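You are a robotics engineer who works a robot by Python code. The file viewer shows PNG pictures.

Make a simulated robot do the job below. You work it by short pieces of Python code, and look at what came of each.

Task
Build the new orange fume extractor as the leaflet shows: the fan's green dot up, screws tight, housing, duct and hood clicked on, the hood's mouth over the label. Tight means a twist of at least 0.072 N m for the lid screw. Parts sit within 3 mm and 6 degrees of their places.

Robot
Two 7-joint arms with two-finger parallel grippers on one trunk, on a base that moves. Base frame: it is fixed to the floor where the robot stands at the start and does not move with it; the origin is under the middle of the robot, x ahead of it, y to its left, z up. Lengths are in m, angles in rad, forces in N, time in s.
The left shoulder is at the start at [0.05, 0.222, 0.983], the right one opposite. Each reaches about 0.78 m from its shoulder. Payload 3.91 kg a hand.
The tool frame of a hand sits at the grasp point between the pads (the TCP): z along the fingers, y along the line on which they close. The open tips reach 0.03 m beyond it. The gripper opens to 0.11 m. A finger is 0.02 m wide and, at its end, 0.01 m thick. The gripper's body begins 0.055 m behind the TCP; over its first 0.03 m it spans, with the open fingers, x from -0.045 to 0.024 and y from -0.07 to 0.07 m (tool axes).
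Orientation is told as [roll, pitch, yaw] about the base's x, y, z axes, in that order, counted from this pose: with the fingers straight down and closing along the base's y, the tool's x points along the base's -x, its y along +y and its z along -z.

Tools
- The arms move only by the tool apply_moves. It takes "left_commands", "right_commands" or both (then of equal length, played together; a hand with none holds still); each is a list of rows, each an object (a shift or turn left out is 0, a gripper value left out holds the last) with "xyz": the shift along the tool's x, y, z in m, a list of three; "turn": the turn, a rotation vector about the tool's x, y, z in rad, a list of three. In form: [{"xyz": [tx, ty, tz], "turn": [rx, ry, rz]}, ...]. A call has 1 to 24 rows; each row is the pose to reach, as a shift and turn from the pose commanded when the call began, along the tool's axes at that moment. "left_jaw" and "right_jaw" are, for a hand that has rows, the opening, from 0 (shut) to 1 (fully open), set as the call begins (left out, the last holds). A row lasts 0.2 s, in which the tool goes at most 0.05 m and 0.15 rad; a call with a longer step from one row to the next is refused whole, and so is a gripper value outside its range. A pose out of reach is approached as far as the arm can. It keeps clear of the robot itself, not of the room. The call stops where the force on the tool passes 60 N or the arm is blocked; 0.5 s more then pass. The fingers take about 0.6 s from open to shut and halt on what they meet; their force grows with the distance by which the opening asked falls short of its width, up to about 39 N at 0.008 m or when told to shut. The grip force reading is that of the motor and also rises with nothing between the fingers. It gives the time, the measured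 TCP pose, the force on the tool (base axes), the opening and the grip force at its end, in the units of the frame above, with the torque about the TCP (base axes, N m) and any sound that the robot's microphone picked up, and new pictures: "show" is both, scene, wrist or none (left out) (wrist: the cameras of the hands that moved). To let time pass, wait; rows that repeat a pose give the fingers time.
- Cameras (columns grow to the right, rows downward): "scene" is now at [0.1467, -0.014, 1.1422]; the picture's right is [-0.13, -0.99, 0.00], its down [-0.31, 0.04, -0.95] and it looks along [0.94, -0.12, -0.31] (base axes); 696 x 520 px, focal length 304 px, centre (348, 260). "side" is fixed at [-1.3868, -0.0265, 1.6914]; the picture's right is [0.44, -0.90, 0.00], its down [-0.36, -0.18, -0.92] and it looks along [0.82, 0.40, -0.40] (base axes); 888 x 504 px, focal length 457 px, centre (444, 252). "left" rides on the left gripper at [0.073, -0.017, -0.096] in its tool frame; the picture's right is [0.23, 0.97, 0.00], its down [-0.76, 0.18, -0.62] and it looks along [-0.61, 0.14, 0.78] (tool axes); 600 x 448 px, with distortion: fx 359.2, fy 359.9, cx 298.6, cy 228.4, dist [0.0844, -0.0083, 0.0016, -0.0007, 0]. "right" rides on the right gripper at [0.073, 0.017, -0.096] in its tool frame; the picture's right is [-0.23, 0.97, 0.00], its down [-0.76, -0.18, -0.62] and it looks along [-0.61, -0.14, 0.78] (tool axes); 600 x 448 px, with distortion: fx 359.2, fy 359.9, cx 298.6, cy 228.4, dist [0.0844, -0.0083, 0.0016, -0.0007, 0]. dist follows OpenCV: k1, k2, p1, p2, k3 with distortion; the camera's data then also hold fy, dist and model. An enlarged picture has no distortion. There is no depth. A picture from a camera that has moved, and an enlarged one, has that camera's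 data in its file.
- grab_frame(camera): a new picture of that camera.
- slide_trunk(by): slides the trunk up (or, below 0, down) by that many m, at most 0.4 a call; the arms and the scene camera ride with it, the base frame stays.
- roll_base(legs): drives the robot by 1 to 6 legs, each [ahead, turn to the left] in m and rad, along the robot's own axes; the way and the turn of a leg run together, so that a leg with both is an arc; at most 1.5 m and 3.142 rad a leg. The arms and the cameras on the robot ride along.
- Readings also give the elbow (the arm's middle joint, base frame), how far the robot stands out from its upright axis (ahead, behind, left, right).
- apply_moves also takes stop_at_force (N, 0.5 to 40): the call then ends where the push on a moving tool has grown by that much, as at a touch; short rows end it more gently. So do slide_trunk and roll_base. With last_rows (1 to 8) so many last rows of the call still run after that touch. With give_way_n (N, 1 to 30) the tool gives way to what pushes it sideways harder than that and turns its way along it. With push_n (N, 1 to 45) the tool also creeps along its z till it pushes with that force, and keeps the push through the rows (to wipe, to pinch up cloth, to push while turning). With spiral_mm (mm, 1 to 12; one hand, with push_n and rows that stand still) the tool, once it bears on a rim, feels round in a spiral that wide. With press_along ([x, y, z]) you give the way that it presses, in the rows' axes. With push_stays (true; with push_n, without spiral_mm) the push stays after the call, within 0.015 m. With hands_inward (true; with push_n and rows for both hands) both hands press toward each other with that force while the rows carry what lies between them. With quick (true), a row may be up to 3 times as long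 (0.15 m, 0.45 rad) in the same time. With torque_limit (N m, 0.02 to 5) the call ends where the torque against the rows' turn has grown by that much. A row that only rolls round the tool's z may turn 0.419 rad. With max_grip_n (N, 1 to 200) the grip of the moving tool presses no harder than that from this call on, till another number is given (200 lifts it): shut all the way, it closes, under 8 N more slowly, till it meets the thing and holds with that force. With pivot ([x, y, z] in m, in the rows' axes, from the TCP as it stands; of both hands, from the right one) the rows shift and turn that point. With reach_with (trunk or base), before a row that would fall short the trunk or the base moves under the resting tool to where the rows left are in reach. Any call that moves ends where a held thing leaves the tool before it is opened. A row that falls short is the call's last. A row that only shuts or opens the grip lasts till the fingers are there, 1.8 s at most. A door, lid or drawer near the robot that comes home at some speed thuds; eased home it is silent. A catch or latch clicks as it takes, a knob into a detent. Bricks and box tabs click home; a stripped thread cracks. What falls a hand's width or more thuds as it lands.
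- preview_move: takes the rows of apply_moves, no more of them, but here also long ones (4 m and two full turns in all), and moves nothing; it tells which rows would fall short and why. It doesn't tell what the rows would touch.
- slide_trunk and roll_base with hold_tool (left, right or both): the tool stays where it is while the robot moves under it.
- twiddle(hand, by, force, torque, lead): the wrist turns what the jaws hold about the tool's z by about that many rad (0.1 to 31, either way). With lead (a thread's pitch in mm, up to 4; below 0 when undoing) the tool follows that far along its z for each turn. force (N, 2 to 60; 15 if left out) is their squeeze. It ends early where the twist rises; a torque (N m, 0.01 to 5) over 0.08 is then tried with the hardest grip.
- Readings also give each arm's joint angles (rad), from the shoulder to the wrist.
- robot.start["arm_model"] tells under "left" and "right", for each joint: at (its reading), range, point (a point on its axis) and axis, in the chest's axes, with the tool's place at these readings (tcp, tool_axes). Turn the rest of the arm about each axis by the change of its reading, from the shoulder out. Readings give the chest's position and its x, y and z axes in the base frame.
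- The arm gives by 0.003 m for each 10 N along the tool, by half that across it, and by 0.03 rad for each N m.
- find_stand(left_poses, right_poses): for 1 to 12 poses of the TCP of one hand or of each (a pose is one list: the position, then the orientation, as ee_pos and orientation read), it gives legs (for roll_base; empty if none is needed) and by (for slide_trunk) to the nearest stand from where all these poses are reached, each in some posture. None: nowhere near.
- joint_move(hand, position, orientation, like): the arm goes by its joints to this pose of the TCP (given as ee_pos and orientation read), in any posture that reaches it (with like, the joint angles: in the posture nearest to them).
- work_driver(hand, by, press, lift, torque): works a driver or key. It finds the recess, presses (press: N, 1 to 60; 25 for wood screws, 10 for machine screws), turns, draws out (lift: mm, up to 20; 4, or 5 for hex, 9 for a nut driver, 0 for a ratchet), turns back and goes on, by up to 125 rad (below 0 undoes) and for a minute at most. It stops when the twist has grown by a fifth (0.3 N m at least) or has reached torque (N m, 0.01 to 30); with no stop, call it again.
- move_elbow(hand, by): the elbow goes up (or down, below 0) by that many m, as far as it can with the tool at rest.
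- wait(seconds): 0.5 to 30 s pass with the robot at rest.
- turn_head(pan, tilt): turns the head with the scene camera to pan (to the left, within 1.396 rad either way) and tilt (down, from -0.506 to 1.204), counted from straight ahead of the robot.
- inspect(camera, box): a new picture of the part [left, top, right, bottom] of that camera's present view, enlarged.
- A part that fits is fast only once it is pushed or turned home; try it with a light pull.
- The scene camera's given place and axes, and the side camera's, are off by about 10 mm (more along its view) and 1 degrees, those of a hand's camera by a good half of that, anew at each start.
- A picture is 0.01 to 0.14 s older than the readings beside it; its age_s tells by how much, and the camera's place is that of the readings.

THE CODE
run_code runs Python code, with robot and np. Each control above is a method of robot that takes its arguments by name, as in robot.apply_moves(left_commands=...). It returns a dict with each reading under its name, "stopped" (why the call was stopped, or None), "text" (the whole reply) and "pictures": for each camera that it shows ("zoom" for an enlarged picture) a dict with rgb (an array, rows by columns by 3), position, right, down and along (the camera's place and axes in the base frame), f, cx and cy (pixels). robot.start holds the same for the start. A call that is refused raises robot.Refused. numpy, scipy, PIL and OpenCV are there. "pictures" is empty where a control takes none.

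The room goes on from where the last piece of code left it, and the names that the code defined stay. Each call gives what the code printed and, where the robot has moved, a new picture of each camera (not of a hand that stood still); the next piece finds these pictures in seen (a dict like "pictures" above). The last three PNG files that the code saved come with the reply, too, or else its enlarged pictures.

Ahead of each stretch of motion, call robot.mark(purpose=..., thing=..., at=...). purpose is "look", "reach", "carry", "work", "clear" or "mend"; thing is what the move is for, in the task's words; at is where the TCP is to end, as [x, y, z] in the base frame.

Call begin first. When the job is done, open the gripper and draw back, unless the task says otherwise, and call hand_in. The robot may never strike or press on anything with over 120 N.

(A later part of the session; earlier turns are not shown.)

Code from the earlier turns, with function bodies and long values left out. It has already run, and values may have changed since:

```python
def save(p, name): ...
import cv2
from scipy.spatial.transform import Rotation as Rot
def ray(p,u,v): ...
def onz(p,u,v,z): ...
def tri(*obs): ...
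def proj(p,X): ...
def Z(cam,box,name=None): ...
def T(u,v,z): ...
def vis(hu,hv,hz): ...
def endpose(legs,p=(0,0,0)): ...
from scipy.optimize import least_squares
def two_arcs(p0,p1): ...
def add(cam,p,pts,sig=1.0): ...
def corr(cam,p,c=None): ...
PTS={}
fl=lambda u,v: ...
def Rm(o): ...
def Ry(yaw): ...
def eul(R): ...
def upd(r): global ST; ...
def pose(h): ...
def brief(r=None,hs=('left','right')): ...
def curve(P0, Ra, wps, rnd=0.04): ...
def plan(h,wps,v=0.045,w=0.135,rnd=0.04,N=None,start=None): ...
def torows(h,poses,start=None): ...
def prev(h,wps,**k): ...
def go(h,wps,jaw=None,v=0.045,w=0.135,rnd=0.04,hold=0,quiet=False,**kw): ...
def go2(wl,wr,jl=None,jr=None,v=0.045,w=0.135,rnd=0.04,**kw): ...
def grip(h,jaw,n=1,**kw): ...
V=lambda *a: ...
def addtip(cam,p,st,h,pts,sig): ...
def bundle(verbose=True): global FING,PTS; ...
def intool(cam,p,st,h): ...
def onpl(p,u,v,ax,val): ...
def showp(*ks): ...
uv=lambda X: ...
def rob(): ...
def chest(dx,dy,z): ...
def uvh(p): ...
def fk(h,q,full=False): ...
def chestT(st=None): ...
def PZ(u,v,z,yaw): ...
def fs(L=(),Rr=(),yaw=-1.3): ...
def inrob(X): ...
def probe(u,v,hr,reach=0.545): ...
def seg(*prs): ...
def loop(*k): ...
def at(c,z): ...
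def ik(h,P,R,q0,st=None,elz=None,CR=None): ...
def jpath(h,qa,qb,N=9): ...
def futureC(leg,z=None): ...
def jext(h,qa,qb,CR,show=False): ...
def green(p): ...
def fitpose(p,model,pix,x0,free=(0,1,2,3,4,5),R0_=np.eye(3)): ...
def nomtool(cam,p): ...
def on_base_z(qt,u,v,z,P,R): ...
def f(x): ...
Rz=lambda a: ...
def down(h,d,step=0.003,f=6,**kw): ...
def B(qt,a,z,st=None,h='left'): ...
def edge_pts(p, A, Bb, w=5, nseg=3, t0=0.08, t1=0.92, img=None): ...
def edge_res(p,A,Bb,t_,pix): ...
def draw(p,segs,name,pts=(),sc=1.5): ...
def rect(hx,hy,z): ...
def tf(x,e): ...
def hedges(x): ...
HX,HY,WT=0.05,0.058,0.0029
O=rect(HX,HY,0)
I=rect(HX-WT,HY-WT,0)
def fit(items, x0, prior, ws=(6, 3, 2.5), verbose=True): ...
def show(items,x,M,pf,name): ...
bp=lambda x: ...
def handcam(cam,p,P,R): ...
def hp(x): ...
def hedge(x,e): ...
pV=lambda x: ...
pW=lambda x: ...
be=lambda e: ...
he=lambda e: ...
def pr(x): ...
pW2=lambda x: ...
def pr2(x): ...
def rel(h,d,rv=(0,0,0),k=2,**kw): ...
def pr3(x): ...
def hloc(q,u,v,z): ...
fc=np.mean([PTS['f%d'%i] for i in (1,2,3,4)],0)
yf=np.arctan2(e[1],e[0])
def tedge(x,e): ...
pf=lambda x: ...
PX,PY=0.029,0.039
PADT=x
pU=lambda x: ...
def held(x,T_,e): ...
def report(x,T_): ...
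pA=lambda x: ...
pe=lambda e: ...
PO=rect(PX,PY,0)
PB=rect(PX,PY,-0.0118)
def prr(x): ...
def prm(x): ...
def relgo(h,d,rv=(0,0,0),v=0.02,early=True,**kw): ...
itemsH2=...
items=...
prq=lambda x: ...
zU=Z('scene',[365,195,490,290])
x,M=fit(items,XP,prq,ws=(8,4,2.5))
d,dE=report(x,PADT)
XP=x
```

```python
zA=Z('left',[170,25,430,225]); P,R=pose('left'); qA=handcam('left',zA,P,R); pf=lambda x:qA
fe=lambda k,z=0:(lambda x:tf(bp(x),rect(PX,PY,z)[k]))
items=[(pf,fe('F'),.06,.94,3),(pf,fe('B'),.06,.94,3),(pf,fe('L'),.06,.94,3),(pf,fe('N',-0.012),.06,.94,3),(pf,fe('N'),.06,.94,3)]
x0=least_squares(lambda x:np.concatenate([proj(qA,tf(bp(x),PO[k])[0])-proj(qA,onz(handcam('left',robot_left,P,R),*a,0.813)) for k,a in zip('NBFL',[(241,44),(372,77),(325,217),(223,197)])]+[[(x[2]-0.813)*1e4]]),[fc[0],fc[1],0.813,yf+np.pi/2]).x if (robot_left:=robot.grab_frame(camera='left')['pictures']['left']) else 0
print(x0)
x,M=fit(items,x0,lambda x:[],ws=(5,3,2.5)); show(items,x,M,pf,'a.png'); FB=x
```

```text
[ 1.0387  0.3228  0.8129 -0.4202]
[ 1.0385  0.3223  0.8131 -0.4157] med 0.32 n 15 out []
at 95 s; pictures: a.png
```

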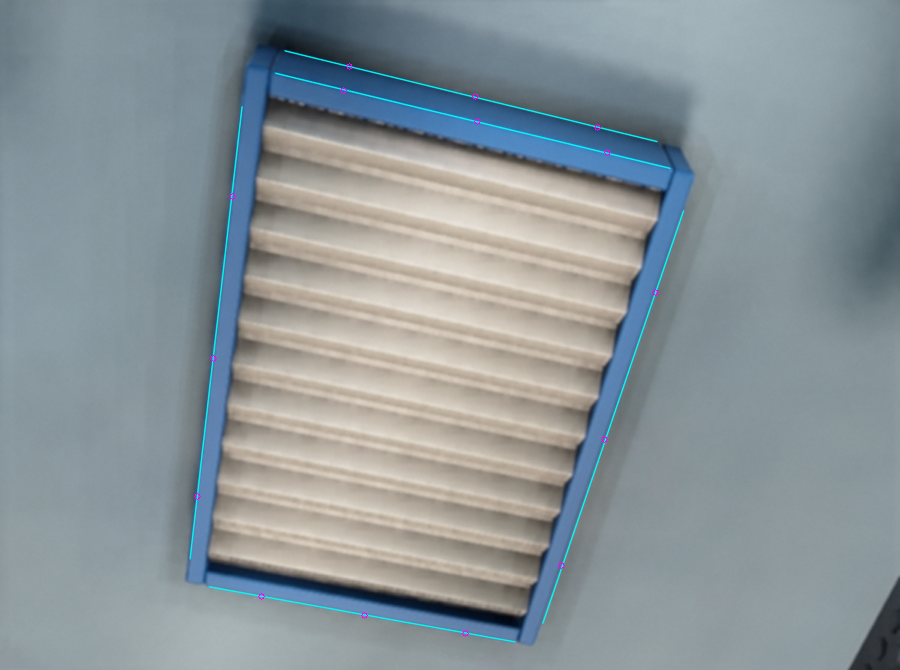

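```python
yf=FB[3]-np.pi/2; fc=FB[:3]
robot.mark(purpose='clear',thing='black filter pad',at=[float(a) for a in chest(0.32,-0.17,0.99)])
PR,RR=pose('right')
pr_=[(PR,RR)]*2+plan('right',[(at(PR,0.965),RR),(chest(0.32,-0.17,0.99),Ry(rob()[2]))],rnd=0.04)
pl=plan('left',[(at(fc,0.852),Ry(yf))],N=6); pl=[pose('left')]*(len(pr_)-6)+pl
r=upd(robot.apply_moves(left_commands=torows('left',pl),right_commands=torows('right',pr_),left_jaw=0.68,right_jaw=0.56)); brief(r)
zA=Z('left',[150,40,450,270]); P,R=pose('left'); qA=handcam('left',zA,P,R)
x,M=fit(items,FB,lambda x:[],ws=(8,3,2.5)); show(items,x,M,pf,'a.png'); print((x-FB)*1000, (x[:3]-P)*1000); FB=x
zU=Z('scene',[360,195,500,310],'b.png')
```

```text
t 98.5 stopped None ["left joints allow a turn about the tool's z of: [3.142, -2.618]", "right joints allow a turn about the tool's z of: [5.236, -1.222]", 'stops so far: 1']
  left [1.037, 0.3213, 0.8516] [-0.002, -0.003, -1.988] F [0.3, -0.3, -0.1] T [0.01, 0.0, 0.02] w 0.0747 g 0.1 
     q [1.658, 1.637, -1.782, 2.042, 1.51, -1.459, 0.288] el [1.2073, 0.5515, 1.0732]
  right [0.4689, 0.4945, 0.9887] [0.007, 0.005, -1.86] F [0.4, 0.2, -0.8] T [-0.01, -0.03, 0.01] w 0.0609 g 0.1 
     q [2.082, 0.904, -1.744, 2.229, -1.176, 1.56, -1.852] el [0.2365, 0.6656, 1.1741]
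[ 1.0378  0.3195  0.8077 -0.4183] med 0.56 n 15 out []
[-0.7203 -2.816  -5.4405 -2.6361] [  0.802   -1.7673 -43.9151]
at 98 s; pictures: scene, right, left, side, a.png, b.png
```

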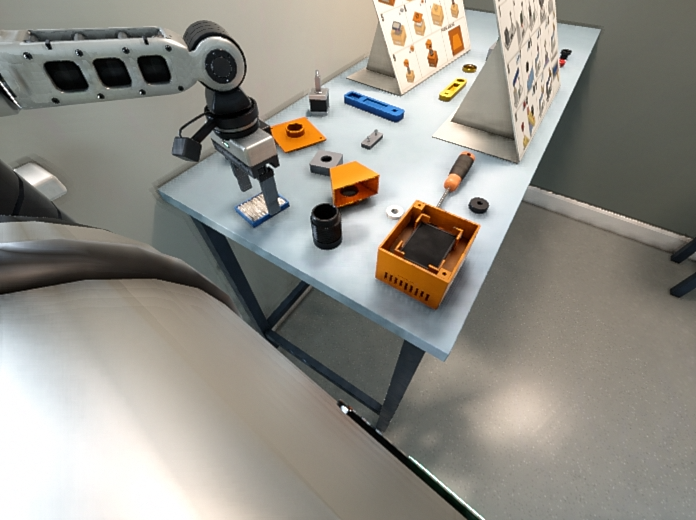

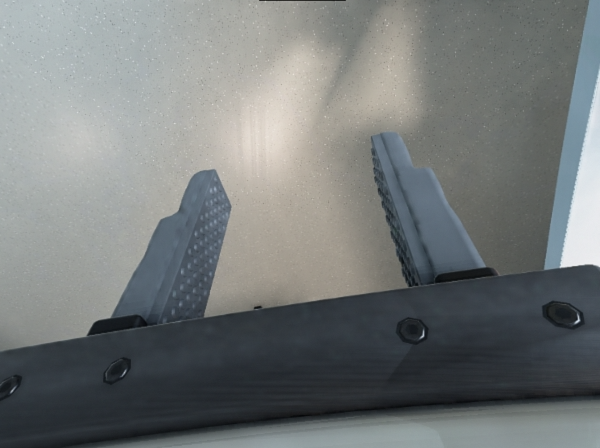

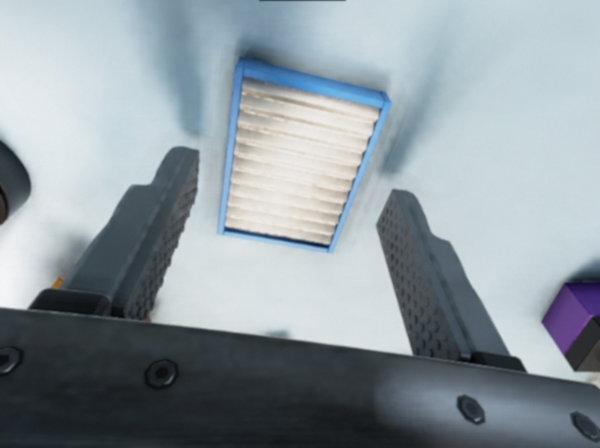

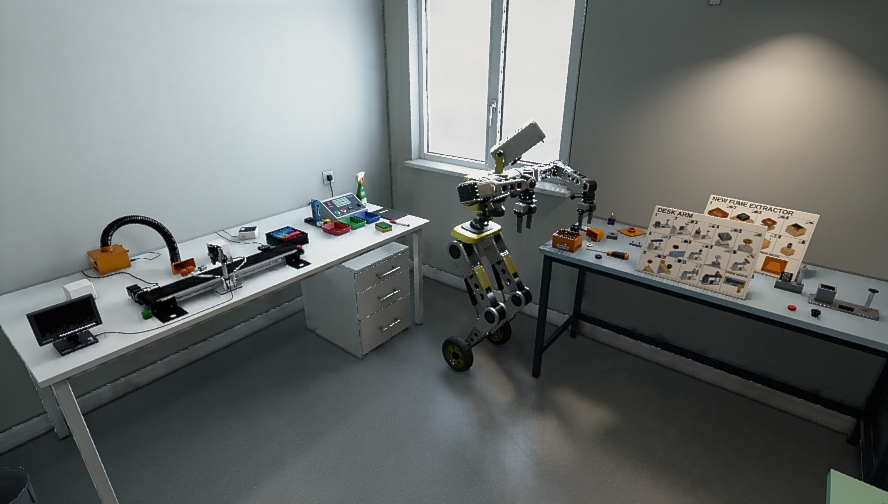

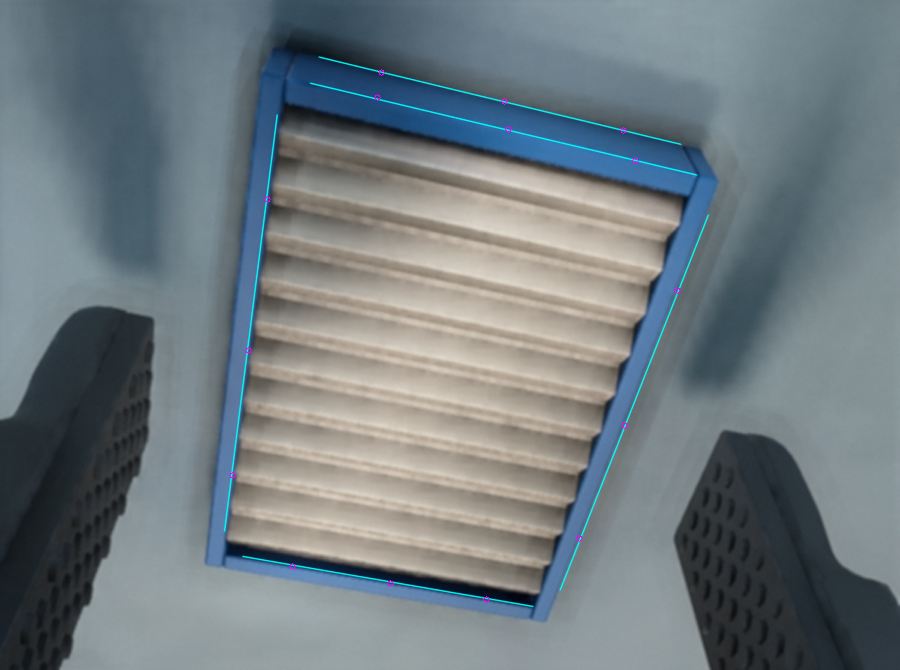

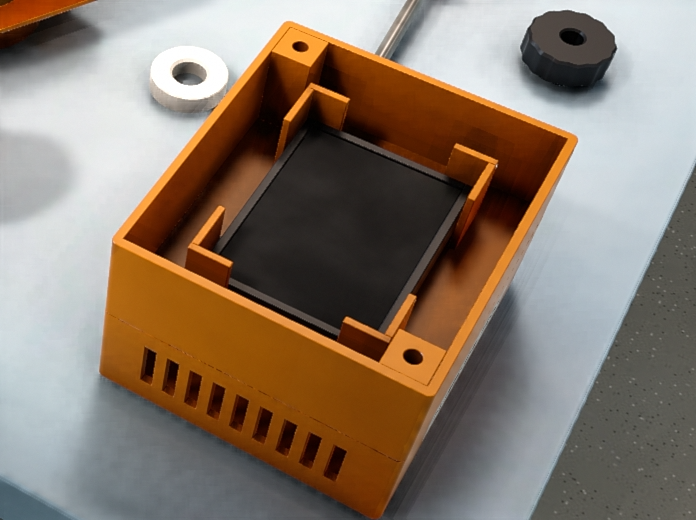

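```python
qU=corr('scene',zU)
itemsH=[(pU,be(e),.06,.94,3) for e in (O['N'],O['B'],O['F'],O['L'],I['B'],I['L'])]+[(pU,be(I['N']),.25,.94,3),(pU,be(I['F']),.06,.75,3),(pU,be(rect(HX,HY,-0.068)['N']),.06,.94,3)]
HB,M=fit(itemsH,XP[:4],lambda x:[],ws=(5,3,2.5))
robot.mark(purpose='reach',thing='pleated filter',at=[fc[0],fc[1],0.835])
r=rel('left',(0.0006,0.0004,-0.0165),k=3,stop_at_force=5)
if not r['stopped']:
    grip('left',0,max_grip_n=15)
    zA=Z('left',[150,50,450,290]); qt=nomtool('left',zA); pf=lambda x:qt
    items=[(pf,lambda x:tedge(x,rect(PX,PY,-0.012)['N']),.08,.92,4),(pf,lambda x:tedge(x,PO['N']),.08,.92,4),(pf,lambda x:tedge(x,PO['F']),.08,.92,4),(pf,lambda x:tedge(x,PO['B']),.04,.3,2),(pf,lambda x:tedge(x,PO['B']),.75,.97,1),(pf,lambda x:tedge(x,PO['L']),.65,.95,2),(pf,lambda x:tedge(x,PO['L']),.03,.25,1)]
    x,M=fit(items,[0,0,0.0222,0,0,0],lambda x:np.r_[x[3:5]/0.005],ws=(4,3,2.5)); show(items,x,M,pf,'a.png'); FILT=x
```

```text
[ 0.7383  0.3487  0.8706 -0.2191] med 0.25 n 27 out []
t 99.7 stopped None ["left joints allow a turn about the tool's z of: [3.142, -2.618]", 'stops so far: 1']
  left [1.0377, 0.3217, 0.8346] [0.0, -0.001, -1.989] F [0.0, -0.6, -0.1] T [0.02, 0.03, 0.01] w 0.0747 g 0.2 
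     q [1.623, 1.63, -1.806, 2.035, 1.487, -1.405, 0.288] el [1.2055, 0.5496, 1.0744]
t 101.0 stopped None ["left joints allow a turn about the tool's z of: [3.142, -2.618]", 'stops so far: 1']
  left [1.0377, 0.3218, 0.8343] [0.0, -0.001, -1.989] F [-0.5, 0.0, -0.6] T [-0.02, 0.02, 0.01] w 0.0573 g 14.9 
     q [1.623, 1.63, -1.806, 2.035, 1.487, -1.405, 0.288] el [1.2055, 0.5496, 1.0744]
[-0.0002  0.0002  0.0219 -0.0001 -0.0029 -0.0006] med 0.24 n 18 out []
at 101 s; pictures: scene, left, side, a.png
```

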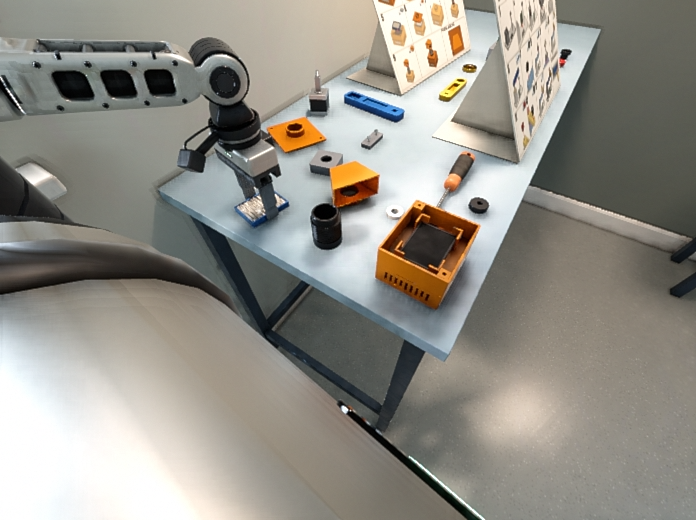

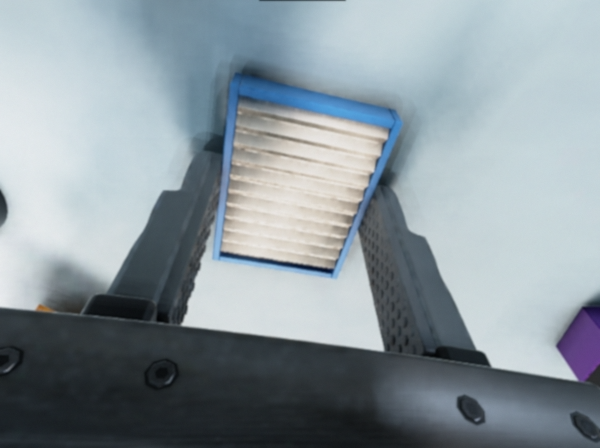

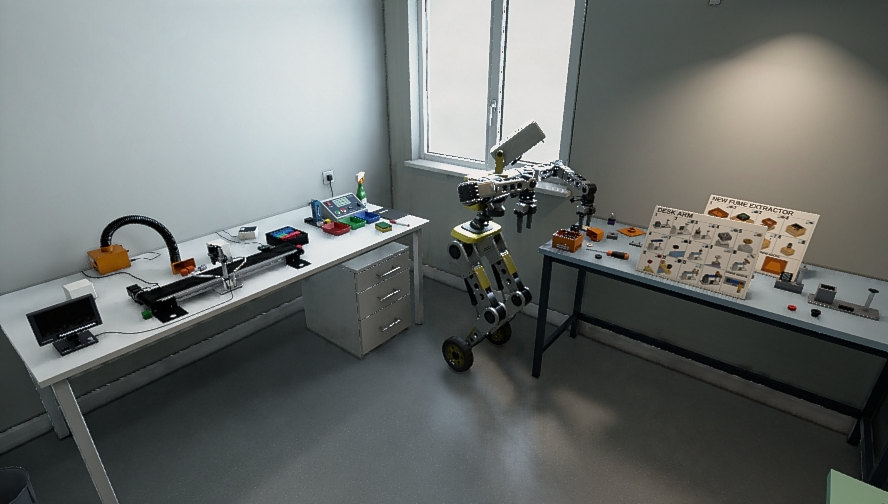

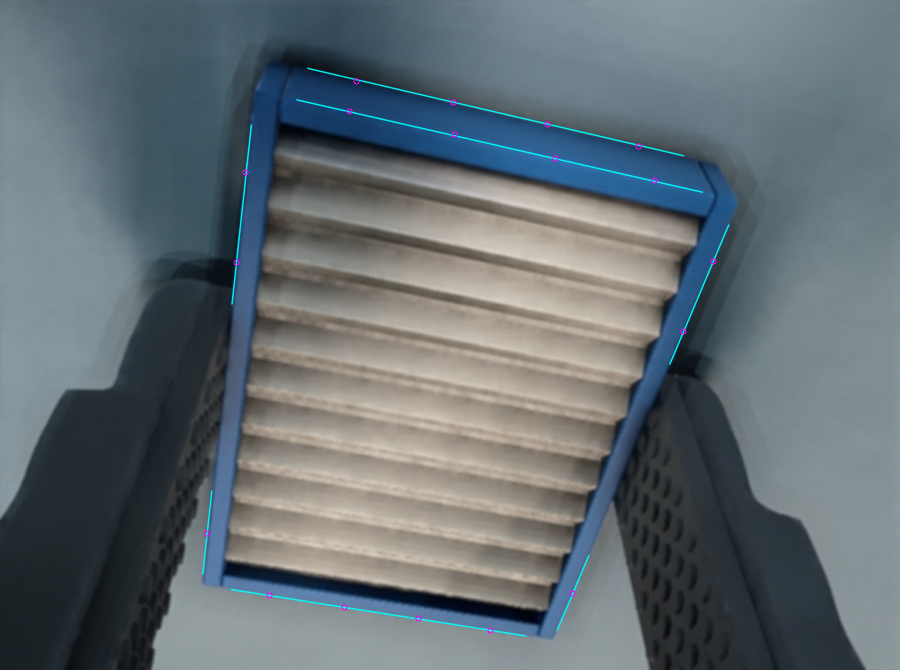

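```python
P,R=pose('left'); ypl=HB[3]-np.pi/2
robot.mark(purpose='carry',thing='pleated filter',at=[HB[0],HB[1],0.886])
go('left',[(at(P,0.945),R),(at(HB,0.945),Ry(ypl)),(at(HB,0.903),Ry(ypl))],rnd=0.04)
zA=Z('left',[120,0,500,290]); zU=Z('scene',[365,195,490,290]); qU=corr('scene',zU); P,R=pose('left'); pA=lambda x:handcam('left',zA,*hp(x))
pe=lambda e:(lambda x:held(x,FILT,e)); PB=rect(PX,PY,-0.012)
items=itemsH2+[(pU,pe(PO['B']),.05,.25,1),(pU,pe(PB['N']),.3,.7,2),
  (pA,be(I['N']),.35,.95,4),(pA,be(O['B']),.05,.35,2),(pA,be(I['B']),.05,.35,2),(pA,be(O['L']),.7,.9,2),(pA,be(O['F']),.1,.9,3)]
prq=lambda x:np.r_[(x[:4]-HB)/V(.0007,.0007,.0007,.001),(x[4:7])/0.002,(x[7:10]-V(-.003,-.001,-.002))/0.003]
x,M=fit(items,np.r_[HB,np.zeros(6)],prq,ws=(9,4,2.5)); show(items,x,M,pU,'a.png'); show(items,x,M,pA,'b.png'); d,dE=report(x,FILT)
```

```text
t 103.7 stopped None ["left joints allow a turn about the tool's z of: [4.363, -1.571]", 'stops so far: 1']
  left [0.7391, 0.3512, 0.904] [-0.001, -0.001, -1.782] F [-0.3, -0.2, 0.1] T [-0.02, -0.02, -0.02] w 0.0573 g 14.3 
     q [1.689, 0.717, -1.656, 2.03, 1.648, -1.524, 1.391] el [1.0243, 0.3638, 1.1038]
[ 0.7381  0.349   0.8708 -0.219  -0.0021  0.      0.0002  0.0021 -0.0014 -0.0028] med 0.24 n 27 out []
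offset mm [-1.04  1.97 11.51] rot [ 0.0001 -0.0016  0.0057]
at 104 s; pictures: scene, left, side, a.png, b.png
```

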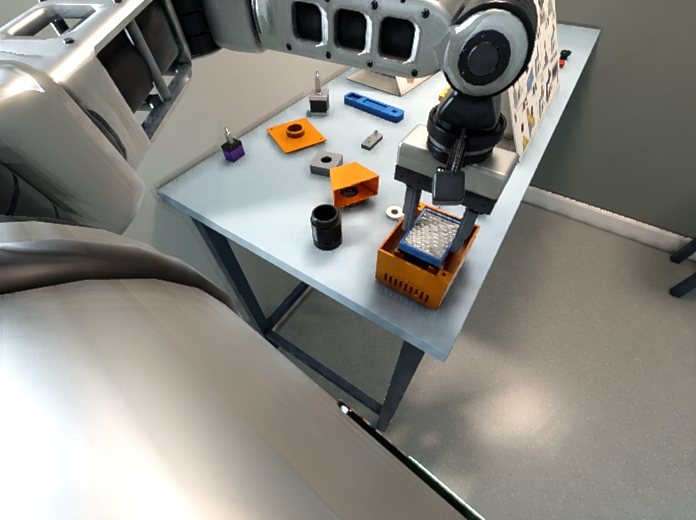

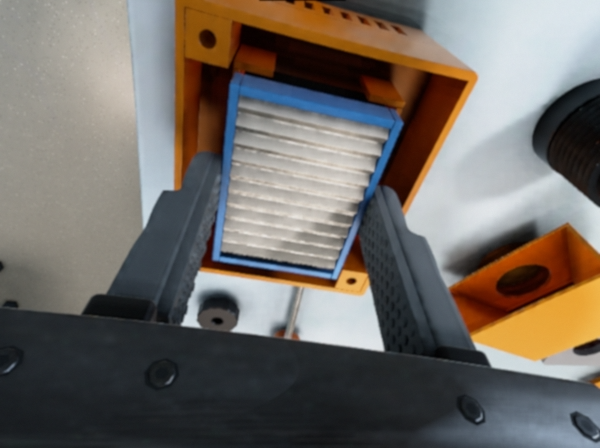

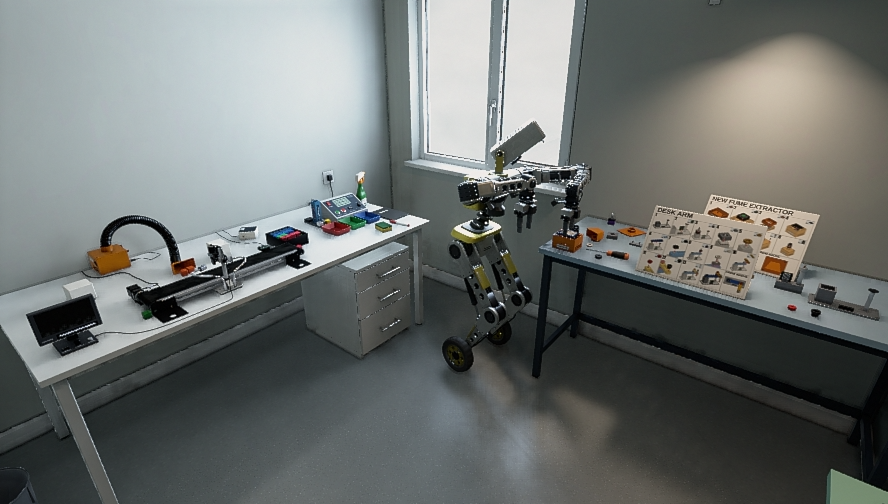

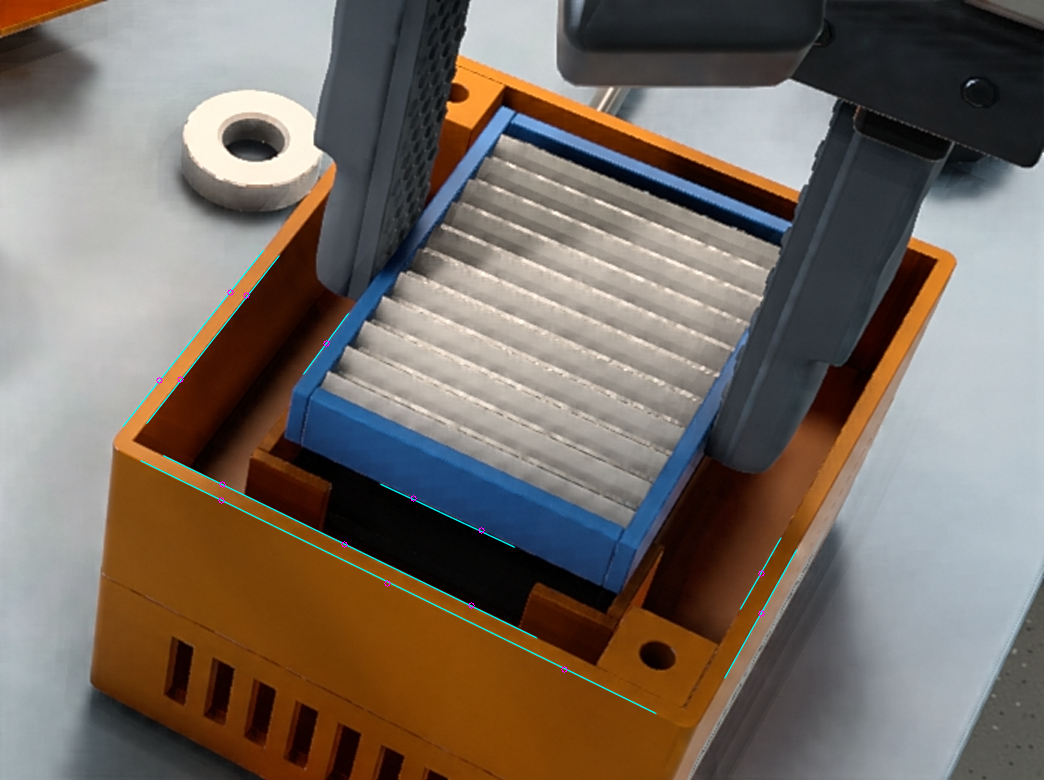

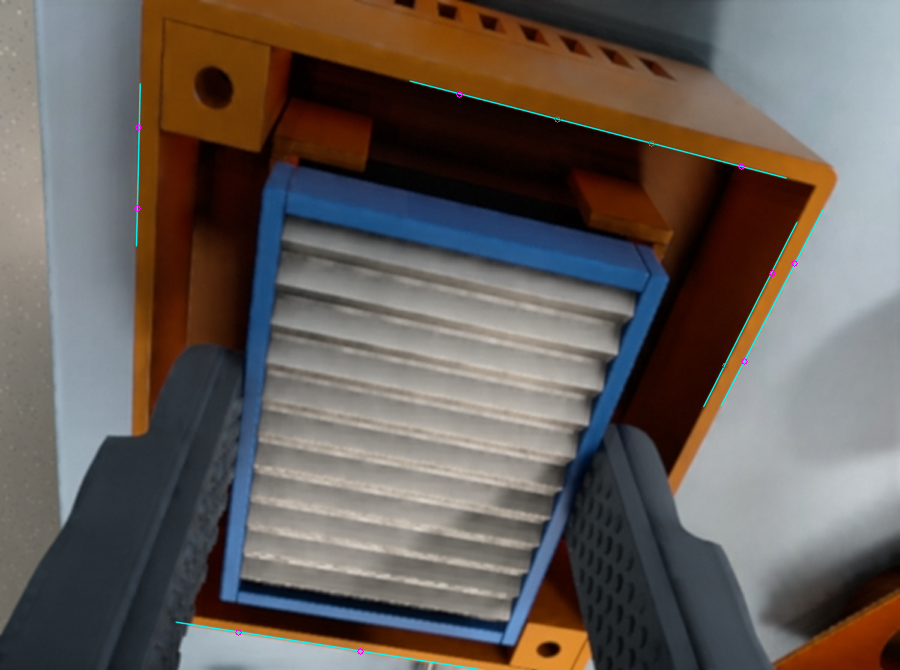

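```python
XP=x
rel('left',(-d[0],-d[1],-0.004),(0,0,-dE[2]*0.7),k=2)
zA=Z('left',[120,0,500,290]); zU=Z('scene',[365,195,490,290]); qU=corr('scene',zU); P,R=pose('left')
x,M=fit(items,XP,prq,ws=(8,4,2.5)); show(items,x,M,pA,'b.png'); d,dE=report(x,FILT)
dl=Rz(-HB[3])@d
if max(abs(dl[:2]))<0.0006:
    r=rel('left',(-d[0]*0.5,-d[1]*0.5,-0.018),k=6,stop_at_force=4); zA=Z('left',[100,0,520,320],'a.png')
```

```text
t 104.6 stopped None ["left joints allow a turn about the tool's z of: [4.363, -1.571]", 'stops so far: 1']
  left [0.7393, 0.3475, 0.9014] [-0.002, 0.0, -1.794] F [0.1, 0.6, 0.4] T [0.0, 0.03, 0.01] w 0.0573 g 15.2 
     q [1.681, 0.721, -1.66, 2.021, 1.637, -1.518, 1.368] el [1.0266, 0.3613, 1.1066]
[ 0.7382  0.349   0.8708 -0.2191 -0.0011  0.0008  0.0003 -0.0227  0.0014 -0.002 ] med 0.27 n 27 out []
offset mm [ 0.1  -1.43  9.02] rot [ 0.0018 -0.0253 -0.0055]
at 105 s; pictures: scene, left, side, b.png
```

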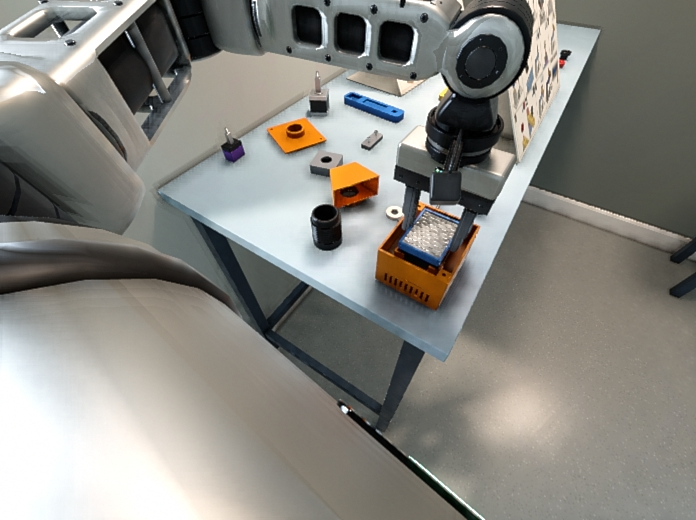

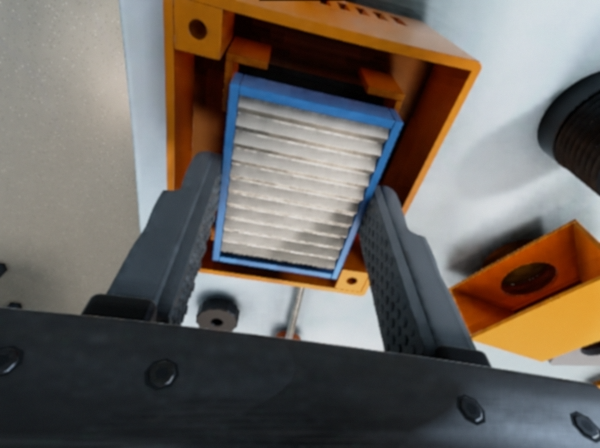

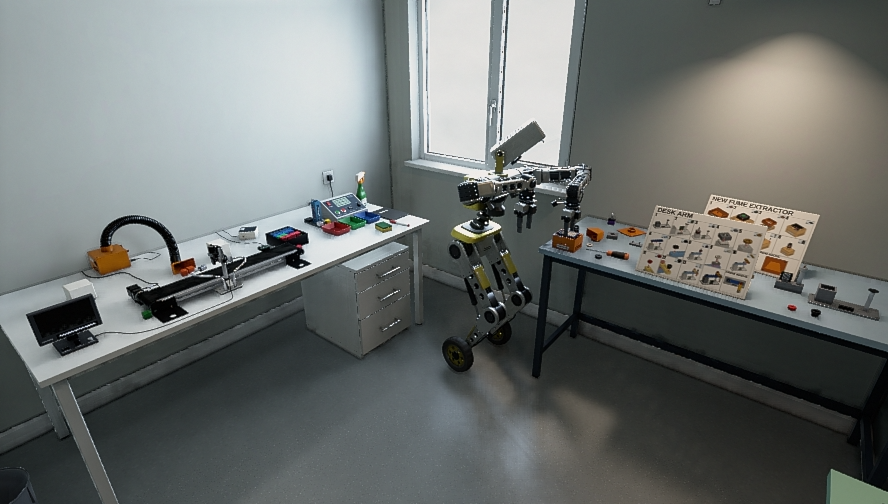

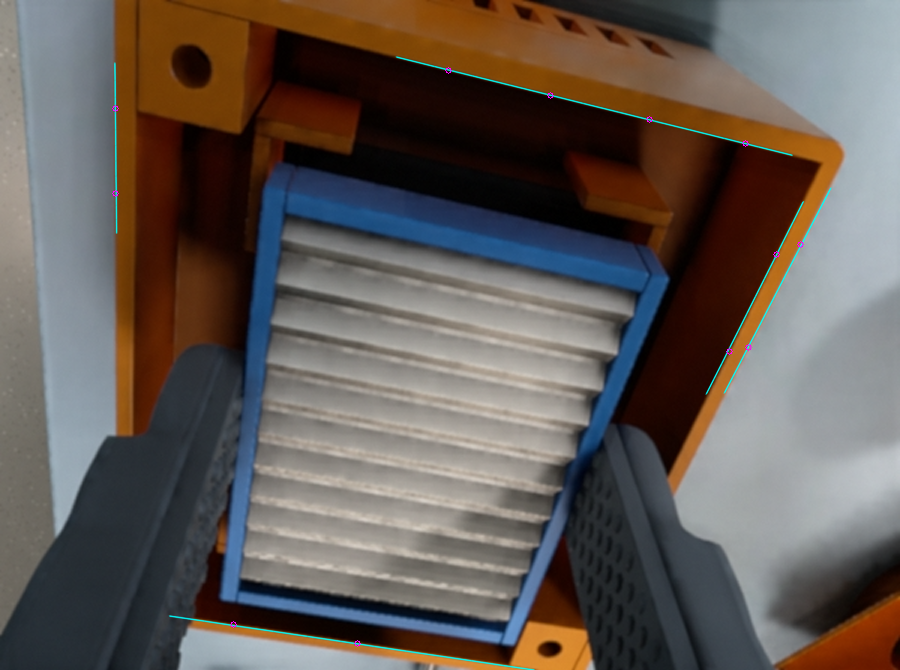

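```python
def blob(p,u,v,rad=16,dark=True):
    g=p['rgb'].astype(float).sum(2); y0,x0=int(round(v)),int(round(u)); ya,xa=max(y0-rad,0),max(x0-rad,0)
    W=g[ya:y0+rad+1,xa:x0+rad+1]; ring=np.r_[W[0],W[-1],W[:,0],W[:,-1]]; bg=np.median(ring); c=W[y0-ya-2:y0-ya+3,x0-xa-2:x0-xa+3].mean()
    m=(W<(bg*0.6+c*0.4)) if dark else (W>(bg+c)/2)
    nl,lab=cv2.connectedComponents(m.astype(np.uint8)); mm=(lab==lab[y0-ya,x0-xa]).astype(np.uint8)
    cn=max(cv2.findContours(mm,cv2.RETR_EXTERNAL,cv2.CHAIN_APPROX_NONE)[0],key=len); (cx,cy),ax,an=cv2.fitEllipse(cn)
    return np.array([cx+xa,cy+ya]),ax
hA=blob(zA,127,44,22); hB=blob(zA,366,433,11); print(hA,hB)
HOLE=[V(-.04,.048,0),V(.04,-.048,0)]
hole=lambda x,i: tf(bp(x),(HOLE[i],HOLE[i]))[0]
prh=lambda x:np.r_[prq(x),(proj(pA(x),hole(x,0))-hA[0])/0.7,(proj(pA(x),hole(x,1))-hB[0])/0.7]
x0=least_squares(prh,XP,x_scale=0.001).x
x,M=fit(items,x0,prh,ws=(4,3,2.5)); show(items,x,M,pA,'b.png'); d,dE=report(x,FILT); print(prh(x).round(1))
```

```text
(array([127.5545,  43.6634]), (23.796524047851562, 30.497011184692383)) (array([366.0499, 432.122 ]), (10.15184497833252, 15.776358604431152))
[ 0.7382  0.349   0.8708 -0.2191 -0.001   0.0001 -0.0007  0.0015 -0.0006 -0.0019] med 0.27 n 27 out []
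offset mm [ 0.18 -1.63  7.99] rot [-0.0016 -0.0013 -0.0054]
[-0.3  0.4  0.3 -0.  -0.5  0.  -0.4  1.5  0.1  0.   0.4  1.3 -0.6 -0.6]
at 105 s; pictures: b.png
```

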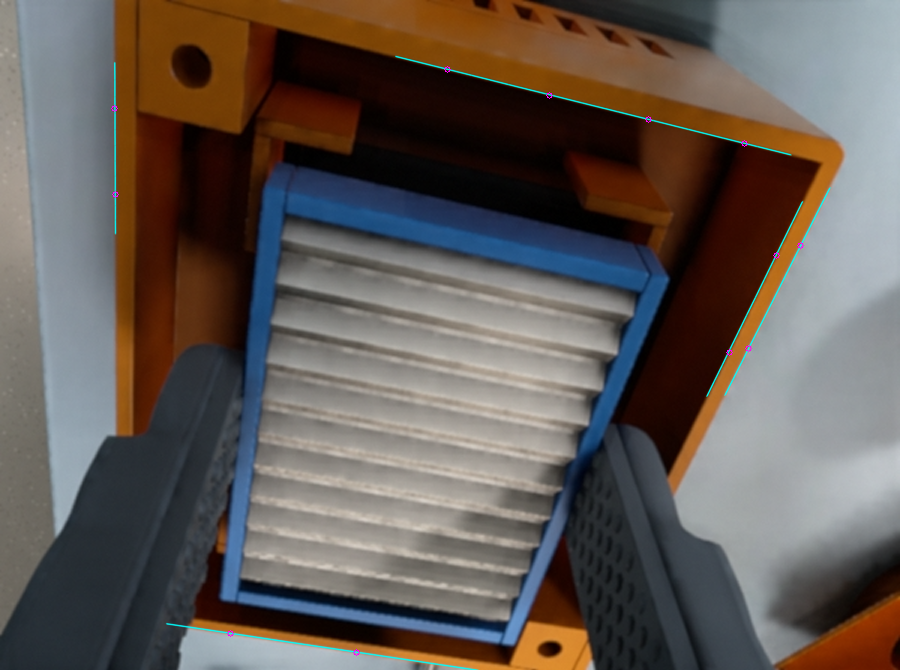

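```python
XP=x
rel('left',(-0.0001,0.0012,-0.001),(0,0,0.002),k=1)
zA=Z('left',[120,0,500,290]); zU=Z('scene',[365,195,490,290]); qU=corr('scene',zU); P,R=pose('left')
x=XP.copy(); hA=blob(zA,*proj(pA(x),hole(x,0)),24); hB=blob(zA,*proj(pA(x),hole(x,1)),12); print(hA,hB)
x0=least_squares(prh,XP,x_scale=0.001).x
x,M=fit(items,x0,prh,ws=(4,3,2.5)); show(items,x,M,pA,'b.png'); d,dE=report(x,FILT)
dl=Rz(-HB[3])@d
if max(abs(dl[:2]))<0.0007:
    r=rel('left',(-d[0]*0.5,-d[1]*0.5,-0.018),k=6,stop_at_force=4); zA=Z('left',[100,0,520,320],'a.png')
```

```text
t 105.0 stopped None ["left joints allow a turn about the tool's z of: [4.363, -1.571]", 'stops so far: 1']
  left [0.7414, 0.3486, 0.8986] [-0.002, 0.0, -1.794] F [0.2, -0.5, -0.1] T [-0.02, -0.02, 0.0] w 0.0573 g 15.3 
     q [1.679, 0.724, -1.662, 2.026, 1.635, -1.517, 1.37] el [1.0268, 0.364, 1.1036]
(array([124.0999,  51.7211]), (24.583717346191406, 31.015623092651367)) (array([364.1277, 437.2568]), (10.945667266845703, 16.310609817504883))
[ 0.7383  0.3489  0.8708 -0.2191 -0.0024  0.0001  0.0009  0.0017 -0.0006 -0.0022] med 0.25 n 26 out []
offset mm [ 0.82 -0.43  6.89] rot [-0.0017 -0.0011 -0.0057]
at 105 s; pictures: scene, side, b.png
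```

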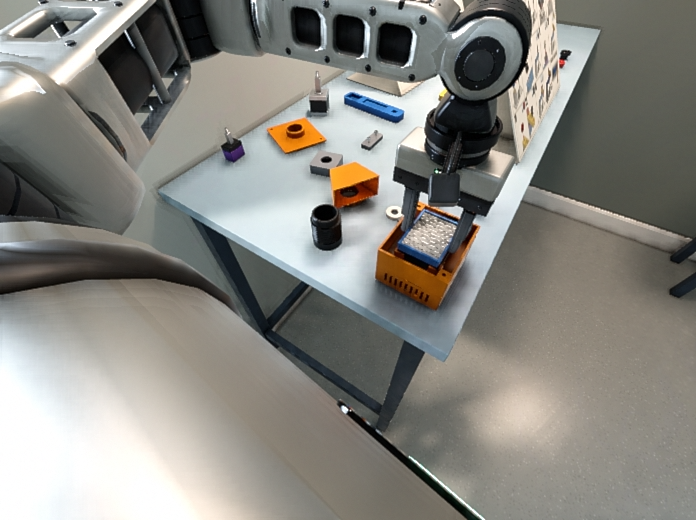

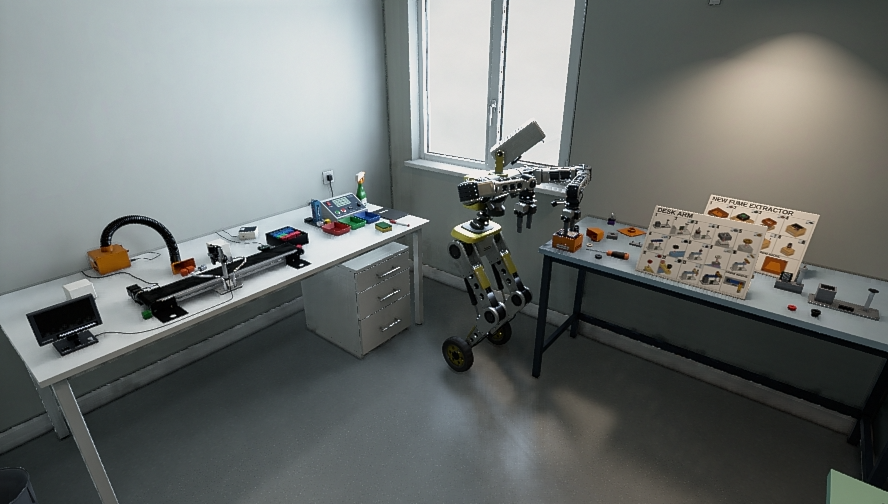

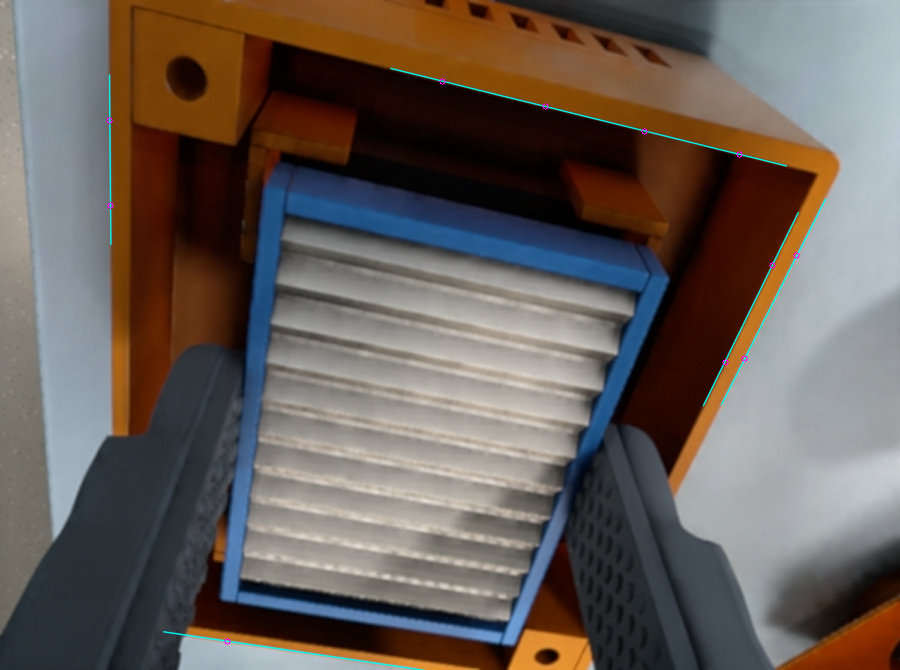

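```python
def slide_in(h,lat,depth,k=6,f=4,rz=0.0):
    P,R=pose(h); rv=[float(a) for a in R.T@V(0,0,rz)]
    rows=[dict(xyz=[float(a) for a in R.T@V(lat[0],lat[1],-depth*i/k)],turn=rv) for i in range(k+1)]
    r=upd(robot.apply_moves(**{h+'_commands':rows},stop_at_force=f)); brief(r,(h,)); return r
r=slide_in('left',(-0.0007,0.0003),0.0175,rz=0.002)
zA=Z('left',[100,0,520,320],'a.png')
```

```text
t 107.0 stopped stopped in row 7 (left hand): the force on the tool changed by as much as was asked; the commanded pose now lies on the row's line, as far along as the tool got ["left joints allow a turn about the tool's z of: [4.363, -1.571]", 'stops so far: 1', "stopped in row 7 (left hand): the force on the tool changed by as much as was asked; the commanded pose now lies on the row's line, as far along as the tool got"]
  left [0.7388, 0.3482, 0.8854] [-0.001, -0.001, -1.787] F [0.4, -0.4, 0.7] T [-0.02, 0.02, -0.02] w 0.0573 g 15.1 
     q [1.66, 0.716, -1.691, 2.023, 1.604, -1.484, 1.382] el [1.0256, 0.3622, 1.1005]
at 107 s; pictures: scene, left, side, a.png
```

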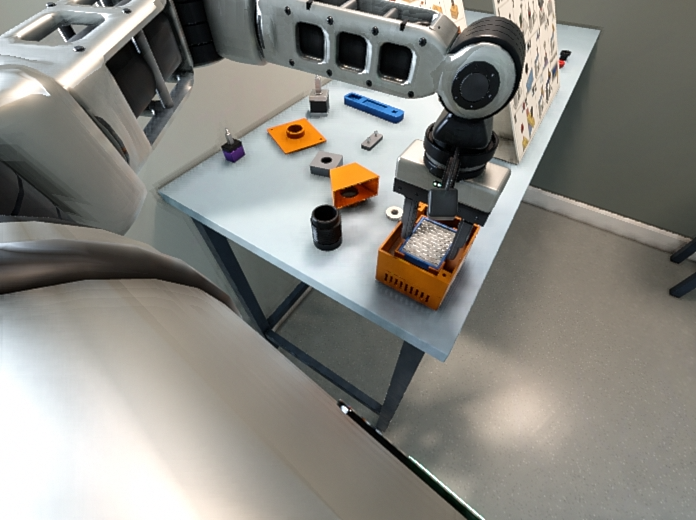

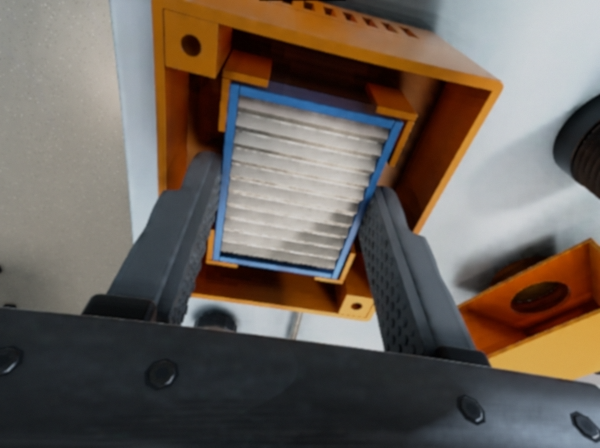

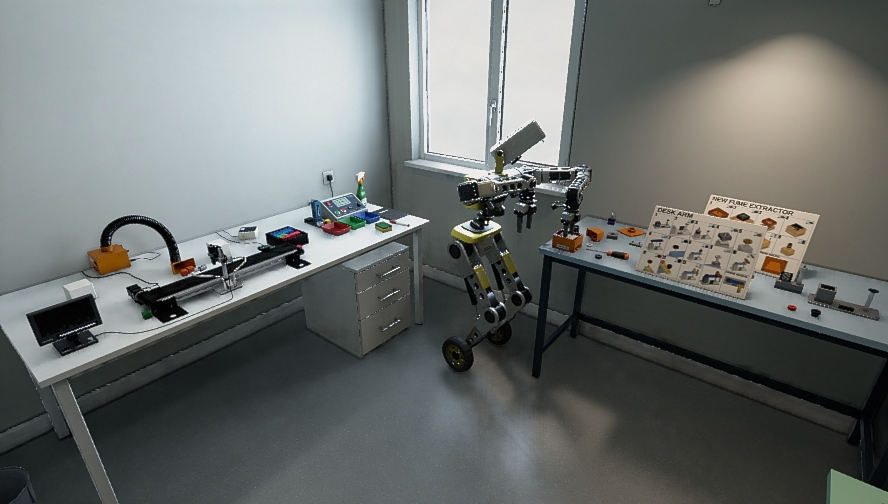

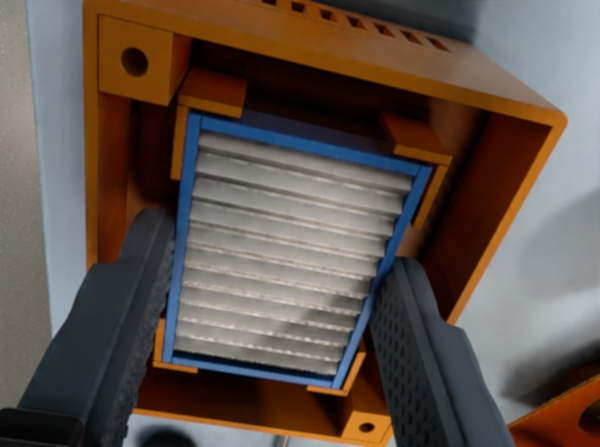

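```python
lidc=(PTS['lidh1']+PTS['lidh2'])/2; e=PTS['lidh1']-PTS['lidh2']; ylid=np.arctan2(e[1],e[0])-np.arctan2(0.048,-0.04)+np.pi-np.pi/2; print(lidc,ylid)
CR=futureC([0,-0.29])
for nme,Pp,y in [('lid',at(lidc,0.8415),ylid),('sc2',at(PTS['sc2'],0.845),-1.3),('holeN',at(hole(XP,0),0.915),-1.79),('holeF',at(hole(XP,1),0.915),-1.79),('drv',T(0.675,0.32,0.835),-1.79)]:
    qb,e=ik('left',Pp,Ry(y),[1.9,1.0,-2.0,1.5,1.8,-1.3,0.9],elz=1.1,CR=CR); print(nme,qb.round(2),round(e,3),uv(CR[0]+CR[1]@fk('left',qb,True)[2][3]))
P,R=pose('left'); W1=T(0.80,0.45,0.955)
robot.mark(purpose='clear',thing='pleated filter',at=[float(a) for a in W1])
ps=[(P,R)]*2+plan('left',[(at(P,0.945),R),(W1,Ry(-1.35))],rnd=0.04)
r=upd(robot.apply_moves(left_commands=torows('left',ps),left_jaw=0.57)); brief(r,('left',))
robot.mark(purpose='reach',thing='lid',at=[lidc[0],lidc[1],0.8415])
r=upd(robot.roll_base(legs=[[0,-0.29]],hold_tool='left')); brief(r); print(uvh(rob()))
prev('left',[(at(lidc,0.94),Ry(ylid)),(at(lidc,0.8415),Ry(ylid))]);
```

```text
[1.0937 0.0818 0.8098] -0.671580879047847
lid [ 1.96  1.32 -2.41  0.83  1.96 -1.3   0.89] 0.0 (0.957, 0.606, 1.1)
sc2 [ 1.74  0.93 -2.25  0.7   2.07 -1.31  0.51] 0.0 (0.869, 0.526, 1.1)
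holeN [ 1.68  0.99 -1.58  2.39  1.67 -1.58  1.76] 0.0 (0.88, 0.533, 1.1)
holeF [ 1.76  1.25 -1.7   2.13  1.65 -1.58  1.24] 0.0 (0.939, 0.584, 1.1)
drv [ 1.71  0.92 -1.97  1.44  1.7  -1.3   0.84] 0.0 (0.865, 0.524, 1.1)
t 109.5 stopped None ["left joints allow a turn about the tool's z of: [4.189, -1.745]", 'stops so far: 1']
  left [0.8844, 0.2455, 0.9546] [0.0, 0.002, -1.348] F [0.3, -0.1, 0.2] T [-0.01, 0.01, -0.01] w 0.0633 g 0.0 
     q [1.784, 1.061, -1.628, 1.77, 1.7, -1.676, 1.232] el [1.1156, 0.4165, 1.1144]
t 112.7 stopped None ['stops so far: 1']
  left [0.8841, 0.2452, 0.9548] [0.001, 0.0, -1.35] F [-0.7, -0.6, -0.8] T [0.01, 0.03, -0.01] w 0.0633 g 0.1 
     q [1.815, 1.553, -1.597, 2.005, 1.669, -1.766, 1.265] el [1.1165, 0.4043, 1.0874]
  right [0.4056, 0.578, 0.9906] [0.006, 0.005, -2.154] F [0.4, 0.3, -0.3] T [0.0, 0.02, 0.0] w 0.0609 g 0.1 
     q [2.066, 0.908, -1.74, 2.232, -1.187, 1.56, -1.843] el [0.2296, 0.81, 1.1752]
[ 0.5246  0.9037 -1.911 ]
10 every row is in reach
at 113 s; pictures: scene, right, left, side
```

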